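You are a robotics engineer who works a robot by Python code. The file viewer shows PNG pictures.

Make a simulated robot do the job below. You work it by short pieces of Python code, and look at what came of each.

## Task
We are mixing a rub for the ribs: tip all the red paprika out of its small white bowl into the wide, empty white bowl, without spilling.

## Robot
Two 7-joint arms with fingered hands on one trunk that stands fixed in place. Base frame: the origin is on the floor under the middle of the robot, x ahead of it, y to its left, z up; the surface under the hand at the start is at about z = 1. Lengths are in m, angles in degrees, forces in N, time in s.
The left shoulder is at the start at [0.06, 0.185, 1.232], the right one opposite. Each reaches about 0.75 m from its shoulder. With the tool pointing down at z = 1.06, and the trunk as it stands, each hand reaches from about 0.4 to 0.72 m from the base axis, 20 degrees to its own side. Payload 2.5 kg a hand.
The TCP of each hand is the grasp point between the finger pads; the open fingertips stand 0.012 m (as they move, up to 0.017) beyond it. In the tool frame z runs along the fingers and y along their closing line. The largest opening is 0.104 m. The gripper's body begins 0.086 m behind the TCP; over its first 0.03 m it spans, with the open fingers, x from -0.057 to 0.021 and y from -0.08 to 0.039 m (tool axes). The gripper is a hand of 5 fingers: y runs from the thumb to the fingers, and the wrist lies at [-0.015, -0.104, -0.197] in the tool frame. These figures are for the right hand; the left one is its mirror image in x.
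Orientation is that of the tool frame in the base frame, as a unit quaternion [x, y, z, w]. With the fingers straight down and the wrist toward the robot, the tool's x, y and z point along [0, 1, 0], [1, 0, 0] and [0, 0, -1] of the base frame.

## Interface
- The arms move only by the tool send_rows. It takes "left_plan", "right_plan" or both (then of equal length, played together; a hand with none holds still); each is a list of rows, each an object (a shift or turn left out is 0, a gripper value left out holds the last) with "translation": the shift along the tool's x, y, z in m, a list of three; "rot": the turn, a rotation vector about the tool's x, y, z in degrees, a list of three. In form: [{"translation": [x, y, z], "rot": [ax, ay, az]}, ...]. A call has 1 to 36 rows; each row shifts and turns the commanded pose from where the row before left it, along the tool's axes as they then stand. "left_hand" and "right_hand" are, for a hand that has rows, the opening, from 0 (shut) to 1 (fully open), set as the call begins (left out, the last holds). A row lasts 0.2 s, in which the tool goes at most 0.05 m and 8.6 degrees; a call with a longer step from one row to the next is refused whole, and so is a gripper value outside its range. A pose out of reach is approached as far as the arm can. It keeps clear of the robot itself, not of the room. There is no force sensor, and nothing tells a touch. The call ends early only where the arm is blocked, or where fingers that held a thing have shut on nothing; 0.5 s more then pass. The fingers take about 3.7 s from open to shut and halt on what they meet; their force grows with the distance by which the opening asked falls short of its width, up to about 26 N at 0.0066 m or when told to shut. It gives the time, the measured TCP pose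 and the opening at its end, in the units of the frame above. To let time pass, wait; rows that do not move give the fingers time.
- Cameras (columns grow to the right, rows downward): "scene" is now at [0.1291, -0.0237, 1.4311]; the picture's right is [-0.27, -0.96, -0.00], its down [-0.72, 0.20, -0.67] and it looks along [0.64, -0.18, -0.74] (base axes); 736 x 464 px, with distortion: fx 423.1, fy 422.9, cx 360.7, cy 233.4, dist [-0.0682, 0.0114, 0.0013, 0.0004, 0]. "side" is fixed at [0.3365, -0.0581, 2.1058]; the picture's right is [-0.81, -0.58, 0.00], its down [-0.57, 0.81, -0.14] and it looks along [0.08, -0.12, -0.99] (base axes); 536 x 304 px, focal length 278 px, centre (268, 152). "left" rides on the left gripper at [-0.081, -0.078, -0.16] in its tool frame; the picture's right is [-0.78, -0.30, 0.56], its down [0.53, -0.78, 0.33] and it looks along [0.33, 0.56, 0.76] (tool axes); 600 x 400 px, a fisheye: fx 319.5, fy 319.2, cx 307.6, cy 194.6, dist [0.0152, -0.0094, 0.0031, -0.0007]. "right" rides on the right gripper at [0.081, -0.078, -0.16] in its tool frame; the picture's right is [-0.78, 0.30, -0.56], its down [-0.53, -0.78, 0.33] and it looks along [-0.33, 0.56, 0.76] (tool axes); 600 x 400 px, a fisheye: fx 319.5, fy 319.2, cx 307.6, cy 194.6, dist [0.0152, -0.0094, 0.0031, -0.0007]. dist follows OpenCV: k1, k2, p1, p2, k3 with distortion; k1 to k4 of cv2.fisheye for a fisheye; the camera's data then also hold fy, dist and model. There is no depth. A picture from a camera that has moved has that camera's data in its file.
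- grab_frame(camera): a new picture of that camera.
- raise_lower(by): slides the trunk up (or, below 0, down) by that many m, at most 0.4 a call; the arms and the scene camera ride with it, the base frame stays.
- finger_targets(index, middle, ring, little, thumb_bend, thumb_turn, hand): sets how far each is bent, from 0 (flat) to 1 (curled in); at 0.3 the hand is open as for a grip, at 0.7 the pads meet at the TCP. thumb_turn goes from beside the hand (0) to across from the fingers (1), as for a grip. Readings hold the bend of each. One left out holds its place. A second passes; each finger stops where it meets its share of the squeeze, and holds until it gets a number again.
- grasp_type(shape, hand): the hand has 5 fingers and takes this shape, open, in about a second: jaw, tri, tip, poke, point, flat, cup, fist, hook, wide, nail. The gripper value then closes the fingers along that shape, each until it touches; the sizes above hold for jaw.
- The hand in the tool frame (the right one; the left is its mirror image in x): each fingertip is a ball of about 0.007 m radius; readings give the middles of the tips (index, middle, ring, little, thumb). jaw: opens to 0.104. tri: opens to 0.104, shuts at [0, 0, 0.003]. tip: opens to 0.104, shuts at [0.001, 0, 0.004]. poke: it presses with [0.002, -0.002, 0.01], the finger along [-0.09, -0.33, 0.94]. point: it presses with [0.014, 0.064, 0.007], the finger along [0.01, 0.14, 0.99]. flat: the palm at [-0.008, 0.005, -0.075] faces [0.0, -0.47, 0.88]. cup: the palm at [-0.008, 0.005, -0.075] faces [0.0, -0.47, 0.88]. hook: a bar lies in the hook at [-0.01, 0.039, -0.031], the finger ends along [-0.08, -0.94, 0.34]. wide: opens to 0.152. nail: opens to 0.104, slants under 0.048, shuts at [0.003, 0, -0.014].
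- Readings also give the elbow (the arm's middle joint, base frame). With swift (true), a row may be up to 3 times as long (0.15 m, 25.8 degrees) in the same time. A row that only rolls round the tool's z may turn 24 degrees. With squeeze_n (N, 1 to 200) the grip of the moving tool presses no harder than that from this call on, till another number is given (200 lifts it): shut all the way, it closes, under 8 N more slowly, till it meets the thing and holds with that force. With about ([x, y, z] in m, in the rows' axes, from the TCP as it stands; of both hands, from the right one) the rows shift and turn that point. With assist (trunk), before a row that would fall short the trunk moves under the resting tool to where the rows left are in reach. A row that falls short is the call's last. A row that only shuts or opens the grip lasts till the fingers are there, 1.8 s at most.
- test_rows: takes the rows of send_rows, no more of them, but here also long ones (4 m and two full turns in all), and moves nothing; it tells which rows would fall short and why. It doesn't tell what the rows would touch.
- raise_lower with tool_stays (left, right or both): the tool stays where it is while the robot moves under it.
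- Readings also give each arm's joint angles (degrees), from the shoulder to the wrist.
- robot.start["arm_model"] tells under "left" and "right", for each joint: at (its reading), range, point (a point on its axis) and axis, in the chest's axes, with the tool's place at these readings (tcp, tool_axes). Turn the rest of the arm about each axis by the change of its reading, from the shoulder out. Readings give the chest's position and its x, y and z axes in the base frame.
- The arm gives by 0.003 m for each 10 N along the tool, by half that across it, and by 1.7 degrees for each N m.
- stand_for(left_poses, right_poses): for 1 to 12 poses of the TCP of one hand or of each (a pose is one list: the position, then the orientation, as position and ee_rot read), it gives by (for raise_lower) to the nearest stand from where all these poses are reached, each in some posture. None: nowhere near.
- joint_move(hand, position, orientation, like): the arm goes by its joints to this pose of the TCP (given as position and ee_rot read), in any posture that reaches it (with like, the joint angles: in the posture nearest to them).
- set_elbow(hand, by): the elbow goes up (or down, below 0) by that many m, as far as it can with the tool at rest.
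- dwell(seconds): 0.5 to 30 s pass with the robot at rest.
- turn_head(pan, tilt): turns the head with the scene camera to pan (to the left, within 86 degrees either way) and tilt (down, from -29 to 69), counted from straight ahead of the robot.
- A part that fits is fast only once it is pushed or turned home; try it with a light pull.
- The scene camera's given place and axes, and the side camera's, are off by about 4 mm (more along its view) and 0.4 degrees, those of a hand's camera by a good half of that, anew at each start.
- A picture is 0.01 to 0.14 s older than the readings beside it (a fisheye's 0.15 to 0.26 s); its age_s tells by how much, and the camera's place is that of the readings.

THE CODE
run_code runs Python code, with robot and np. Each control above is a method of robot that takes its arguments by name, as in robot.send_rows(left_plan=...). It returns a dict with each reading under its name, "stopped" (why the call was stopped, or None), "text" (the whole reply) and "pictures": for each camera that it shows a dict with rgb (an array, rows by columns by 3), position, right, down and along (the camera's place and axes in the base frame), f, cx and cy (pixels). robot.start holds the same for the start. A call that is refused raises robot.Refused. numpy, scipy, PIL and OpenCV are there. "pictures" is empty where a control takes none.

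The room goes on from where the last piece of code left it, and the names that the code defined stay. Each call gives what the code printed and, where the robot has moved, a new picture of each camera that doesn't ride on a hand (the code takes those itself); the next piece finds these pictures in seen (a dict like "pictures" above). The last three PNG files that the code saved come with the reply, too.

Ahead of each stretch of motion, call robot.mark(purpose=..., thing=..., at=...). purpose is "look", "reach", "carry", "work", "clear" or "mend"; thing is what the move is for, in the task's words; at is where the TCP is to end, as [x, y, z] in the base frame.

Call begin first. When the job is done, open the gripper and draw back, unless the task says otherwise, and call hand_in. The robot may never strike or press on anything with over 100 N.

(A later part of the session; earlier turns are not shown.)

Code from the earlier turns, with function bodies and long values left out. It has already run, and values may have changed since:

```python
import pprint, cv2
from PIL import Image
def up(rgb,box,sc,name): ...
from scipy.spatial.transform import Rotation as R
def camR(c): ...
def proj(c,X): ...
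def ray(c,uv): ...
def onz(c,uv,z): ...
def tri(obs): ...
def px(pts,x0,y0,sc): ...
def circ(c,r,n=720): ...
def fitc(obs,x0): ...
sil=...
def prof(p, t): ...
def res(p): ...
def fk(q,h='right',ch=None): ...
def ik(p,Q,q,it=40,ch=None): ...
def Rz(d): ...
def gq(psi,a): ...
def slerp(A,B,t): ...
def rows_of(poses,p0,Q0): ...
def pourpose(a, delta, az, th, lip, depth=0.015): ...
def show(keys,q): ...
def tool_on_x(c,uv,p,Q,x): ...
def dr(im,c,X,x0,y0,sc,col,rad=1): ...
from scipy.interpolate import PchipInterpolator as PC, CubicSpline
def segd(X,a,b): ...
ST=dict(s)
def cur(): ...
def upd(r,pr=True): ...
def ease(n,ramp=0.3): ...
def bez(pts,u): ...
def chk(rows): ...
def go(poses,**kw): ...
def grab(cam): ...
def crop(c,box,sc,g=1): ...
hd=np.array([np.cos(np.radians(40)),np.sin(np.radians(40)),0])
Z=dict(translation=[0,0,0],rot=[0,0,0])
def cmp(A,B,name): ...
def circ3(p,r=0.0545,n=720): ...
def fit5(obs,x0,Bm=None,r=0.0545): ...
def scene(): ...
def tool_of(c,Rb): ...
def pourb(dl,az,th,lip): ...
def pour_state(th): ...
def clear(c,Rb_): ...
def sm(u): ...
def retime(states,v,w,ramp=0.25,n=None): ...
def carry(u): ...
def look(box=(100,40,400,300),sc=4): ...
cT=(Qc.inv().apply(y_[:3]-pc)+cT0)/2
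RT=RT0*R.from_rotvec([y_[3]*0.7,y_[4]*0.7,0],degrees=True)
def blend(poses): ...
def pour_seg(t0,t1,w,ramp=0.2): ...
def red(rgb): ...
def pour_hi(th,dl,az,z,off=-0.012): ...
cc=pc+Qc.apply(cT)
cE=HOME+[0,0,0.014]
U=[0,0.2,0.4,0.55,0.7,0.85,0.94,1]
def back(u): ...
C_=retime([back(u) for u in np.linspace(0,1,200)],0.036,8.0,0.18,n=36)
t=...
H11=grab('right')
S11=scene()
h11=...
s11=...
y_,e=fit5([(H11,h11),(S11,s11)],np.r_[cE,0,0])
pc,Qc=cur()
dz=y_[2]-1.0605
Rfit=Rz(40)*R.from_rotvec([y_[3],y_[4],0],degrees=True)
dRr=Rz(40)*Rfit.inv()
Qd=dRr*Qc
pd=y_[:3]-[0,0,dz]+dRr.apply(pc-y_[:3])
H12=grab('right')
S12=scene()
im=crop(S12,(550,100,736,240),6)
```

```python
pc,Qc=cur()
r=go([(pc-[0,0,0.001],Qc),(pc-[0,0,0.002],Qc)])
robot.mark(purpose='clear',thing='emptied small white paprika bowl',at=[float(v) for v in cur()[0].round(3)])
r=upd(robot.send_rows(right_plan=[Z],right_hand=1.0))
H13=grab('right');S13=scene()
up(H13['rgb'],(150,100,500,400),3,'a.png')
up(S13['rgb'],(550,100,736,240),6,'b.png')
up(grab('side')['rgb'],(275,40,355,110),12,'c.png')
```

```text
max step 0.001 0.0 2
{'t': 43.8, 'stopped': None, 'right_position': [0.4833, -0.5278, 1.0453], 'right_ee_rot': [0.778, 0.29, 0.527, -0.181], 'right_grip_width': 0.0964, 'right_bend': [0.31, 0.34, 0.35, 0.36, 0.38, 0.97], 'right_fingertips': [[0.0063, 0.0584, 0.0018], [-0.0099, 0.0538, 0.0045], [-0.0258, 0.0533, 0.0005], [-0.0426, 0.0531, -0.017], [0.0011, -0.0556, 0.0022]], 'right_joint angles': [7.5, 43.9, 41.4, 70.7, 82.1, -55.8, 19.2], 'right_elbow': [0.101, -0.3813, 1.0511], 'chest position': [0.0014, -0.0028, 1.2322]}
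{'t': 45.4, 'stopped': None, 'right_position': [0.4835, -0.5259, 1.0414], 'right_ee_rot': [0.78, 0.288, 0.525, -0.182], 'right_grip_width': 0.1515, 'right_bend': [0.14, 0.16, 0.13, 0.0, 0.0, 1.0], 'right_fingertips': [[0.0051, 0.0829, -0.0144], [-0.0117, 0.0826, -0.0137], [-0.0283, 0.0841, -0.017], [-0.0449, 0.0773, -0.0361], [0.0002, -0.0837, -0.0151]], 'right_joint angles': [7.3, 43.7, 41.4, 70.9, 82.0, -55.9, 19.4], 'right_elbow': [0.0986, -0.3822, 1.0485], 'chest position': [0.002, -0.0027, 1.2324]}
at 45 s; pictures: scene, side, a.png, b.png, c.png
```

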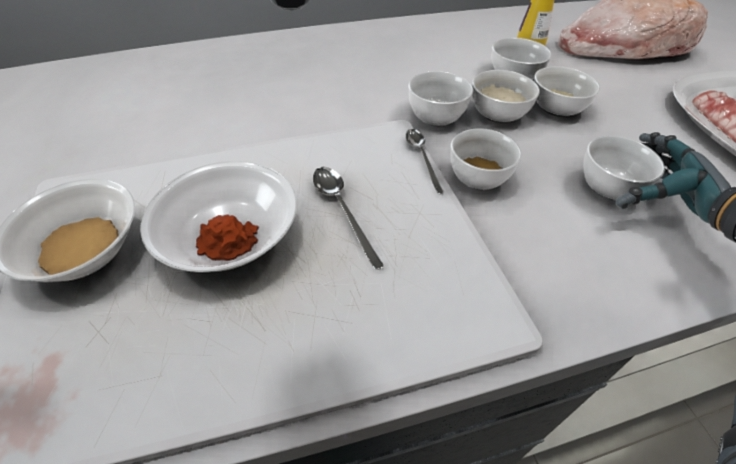

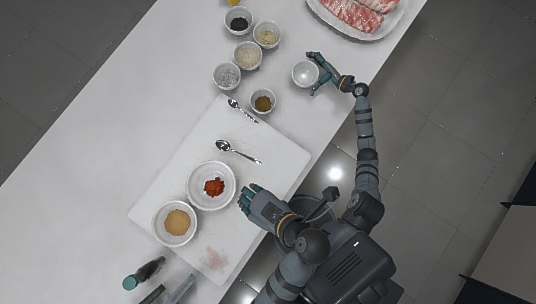

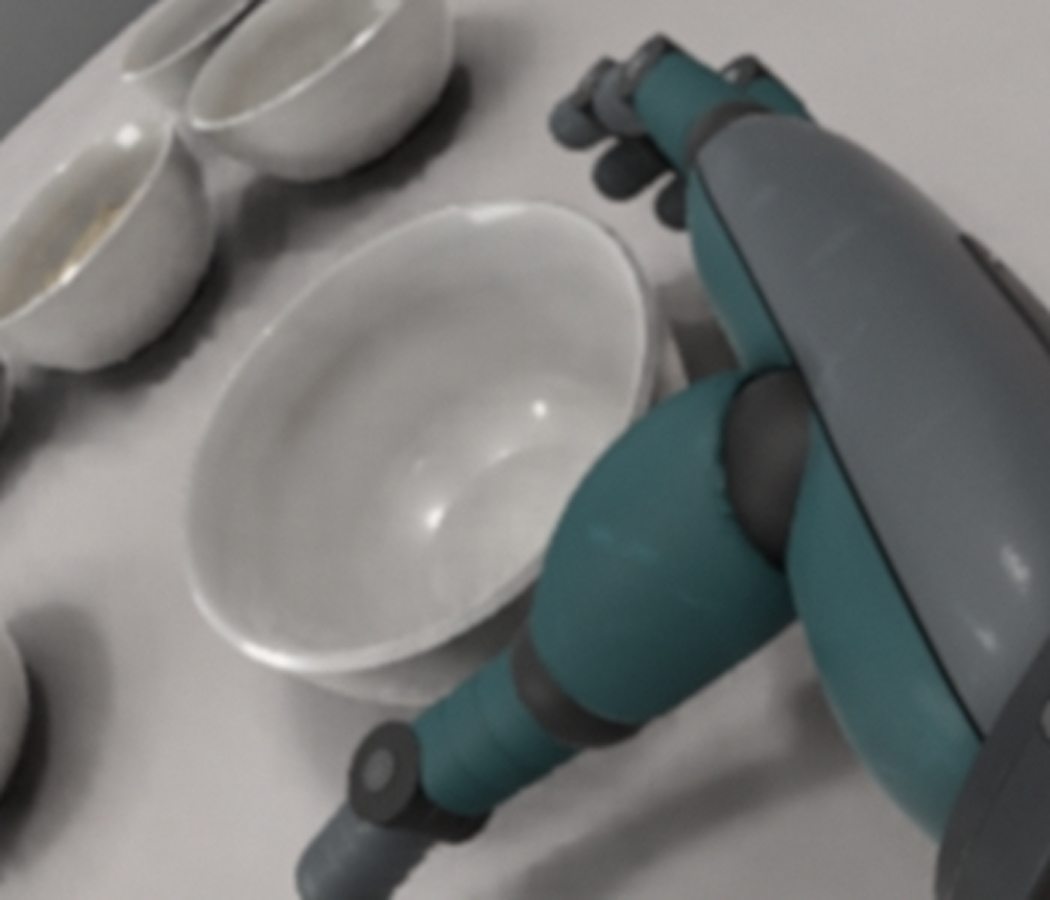

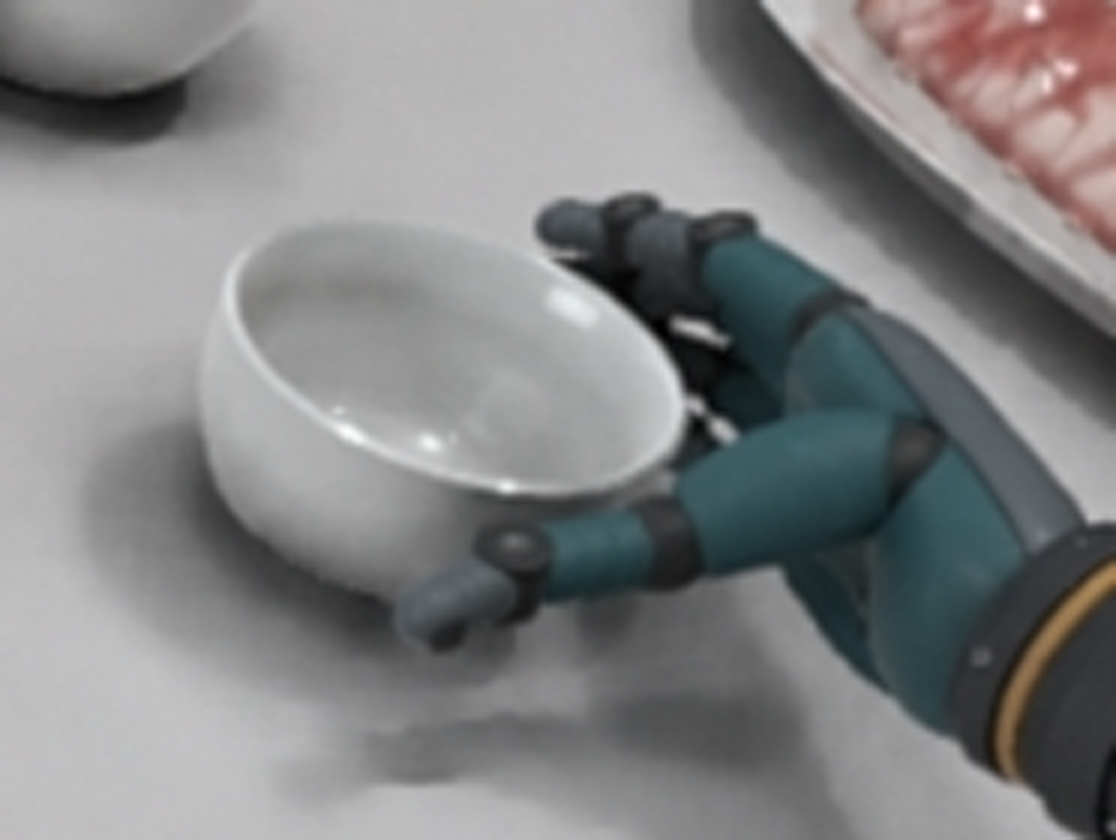

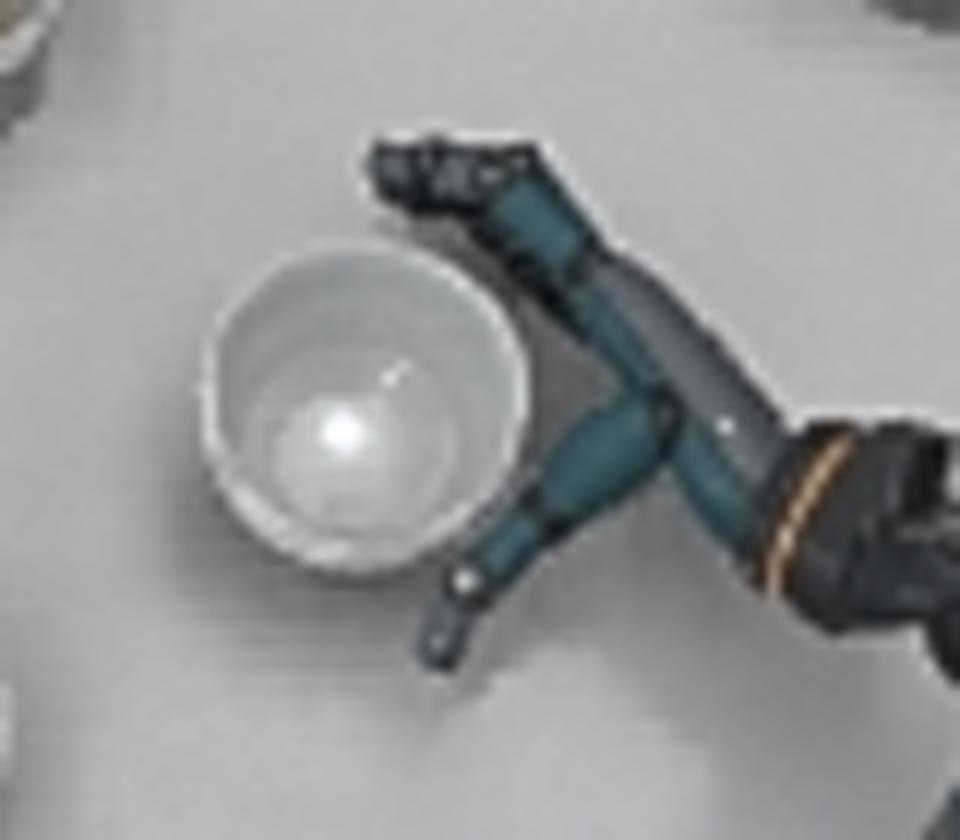

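```python
pc,Qc=cur(); m=pc-Qc.apply([0,0,0.075]); pe=pc-0.085*hd+[0,0,0.14]
ps=[(bez([pc,m,pe],u),slerp(Qc,gq(38,30),u*u)) for u in ease(10,0.4)]
t=robot.test_rows(right_plan=rows_of(ps,pc,Qc))['text'];print(t);assert 'every row is in reach' in t
robot.mark(purpose='clear',thing='emptied small white paprika bowl',at=[float(v) for v in pe.round(3)])
r=go(ps)
up(grab('scene')['rgb'],(0,0,736,464),2,'a.png')
up(grab('side')['rgb'],(130,0,400,270),4,'b.png')
up(grab('left')['rgb'],(0,0,600,400),2,'c.png')
```

```text
every row is in reach
right fingertips at the last pose, as now bent (base frame): [[0.463, -0.653, 1.193], [0.457, -0.657, 1.178], [0.448, -0.665, 1.166], [0.424, -0.675, 1.16], [0.356, -0.524, 1.189]]
max step 0.0255 1.52 10
{'t': 48.6, 'stopped': None, 'right_position': [0.4179, -0.5812, 1.1795], 'right_ee_rot': [0.817, 0.282, 0.474, -0.167], 'right_grip_width': 0.1516, 'right_bend': [0.14, 0.16, 0.13, 0.0, 0.0, 1.0], 'right_fingertips': [[0.0051, 0.0829, -0.0144], [-0.0117, 0.0826, -0.0137], [-0.0283, 0.0841, -0.017], [-0.0449, 0.077, -0.0371], [0.0002, -0.0837, -0.0151]], 'right_joint angles': [0.0, 65.6, 53.9, 71.5, 83.4, -71.7, 33.6], 'right_elbow': [0.0734, -0.4395, 1.1364], 'chest position': [0.0016, -0.0032, 1.2327]}
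at 49 s; pictures: scene, side, a.png, b.png, c.png
```

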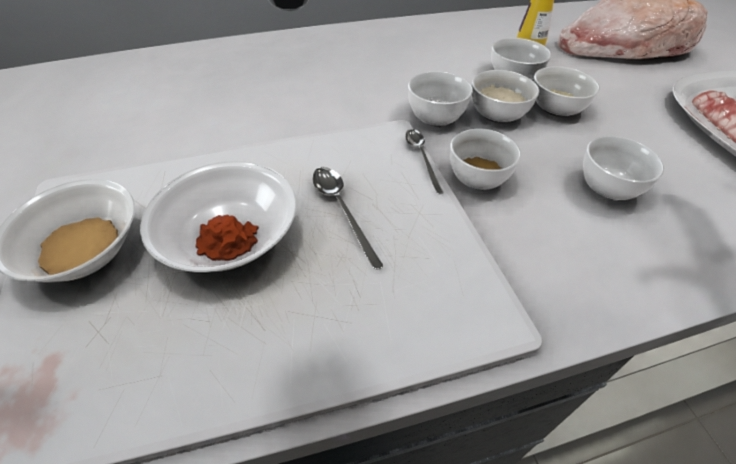

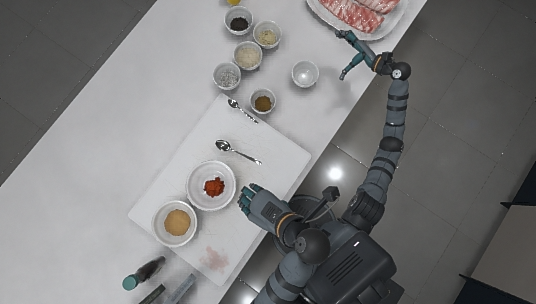

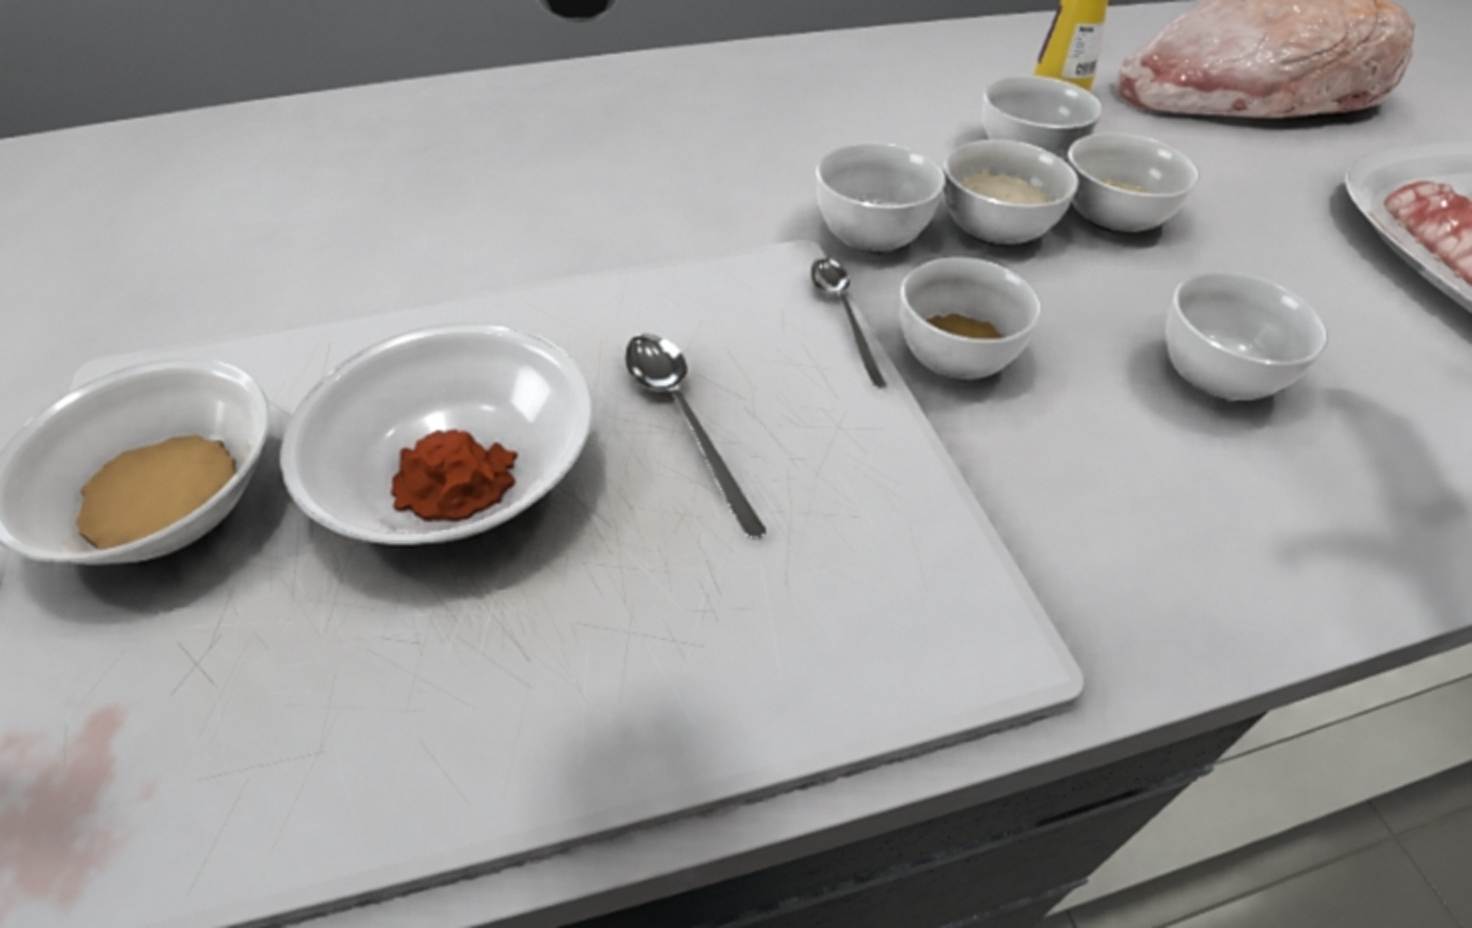

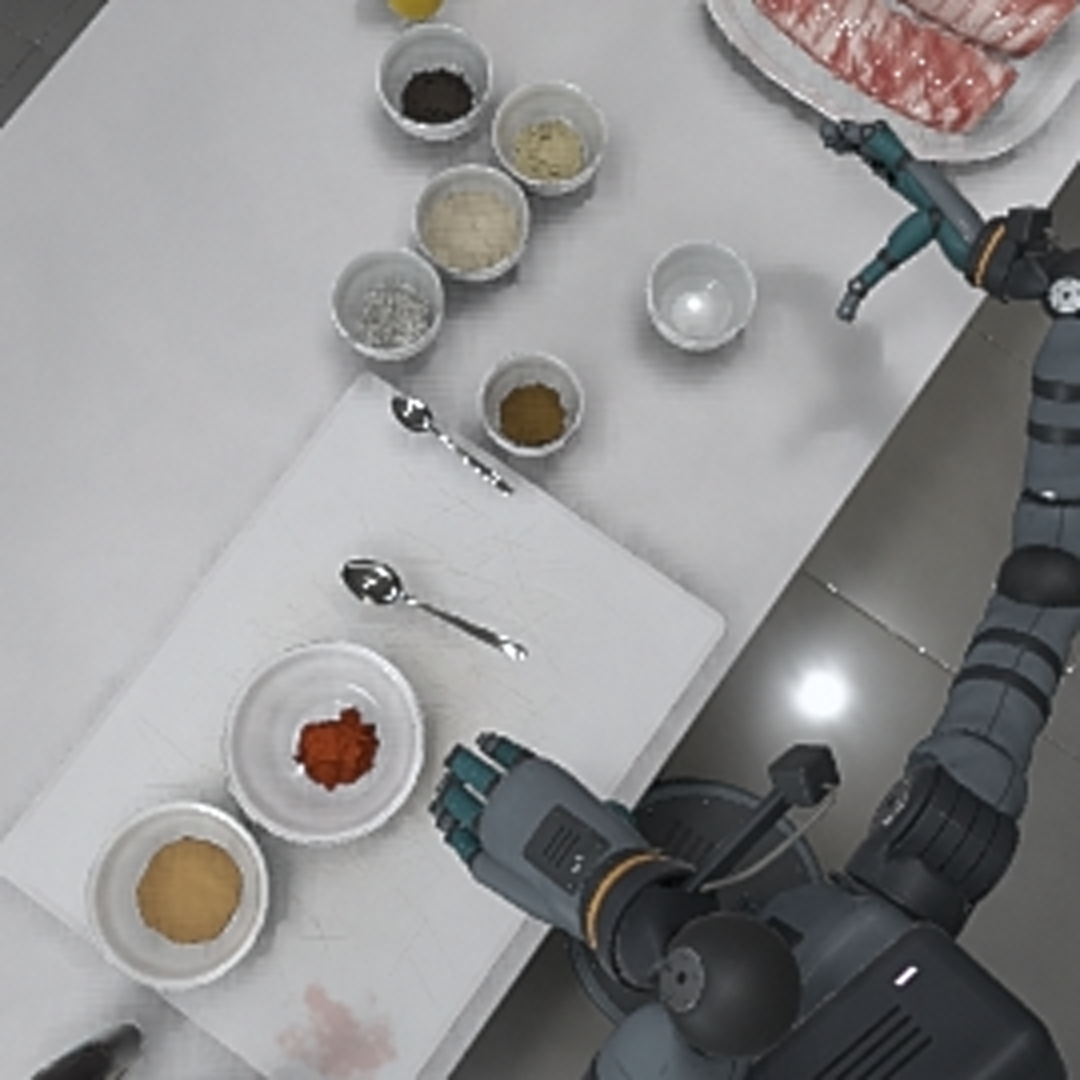

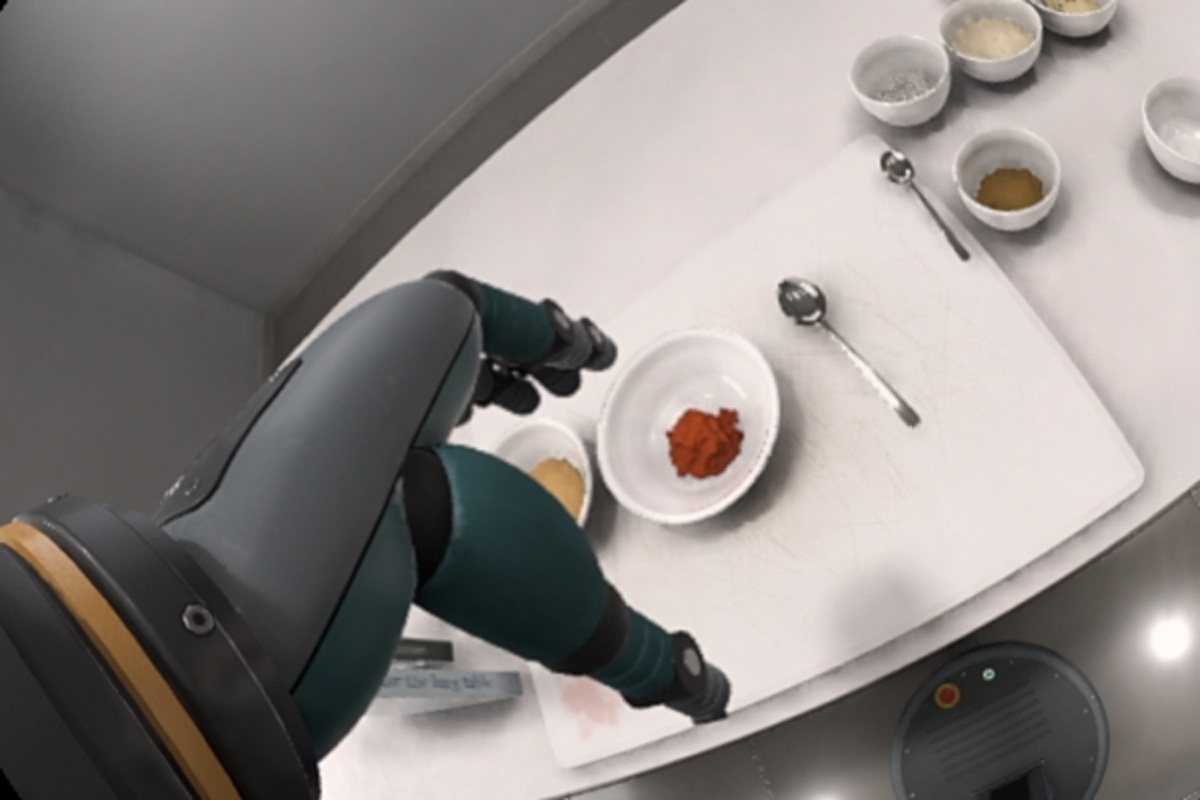

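Request:
hand_in()

```text
Handed in.
```

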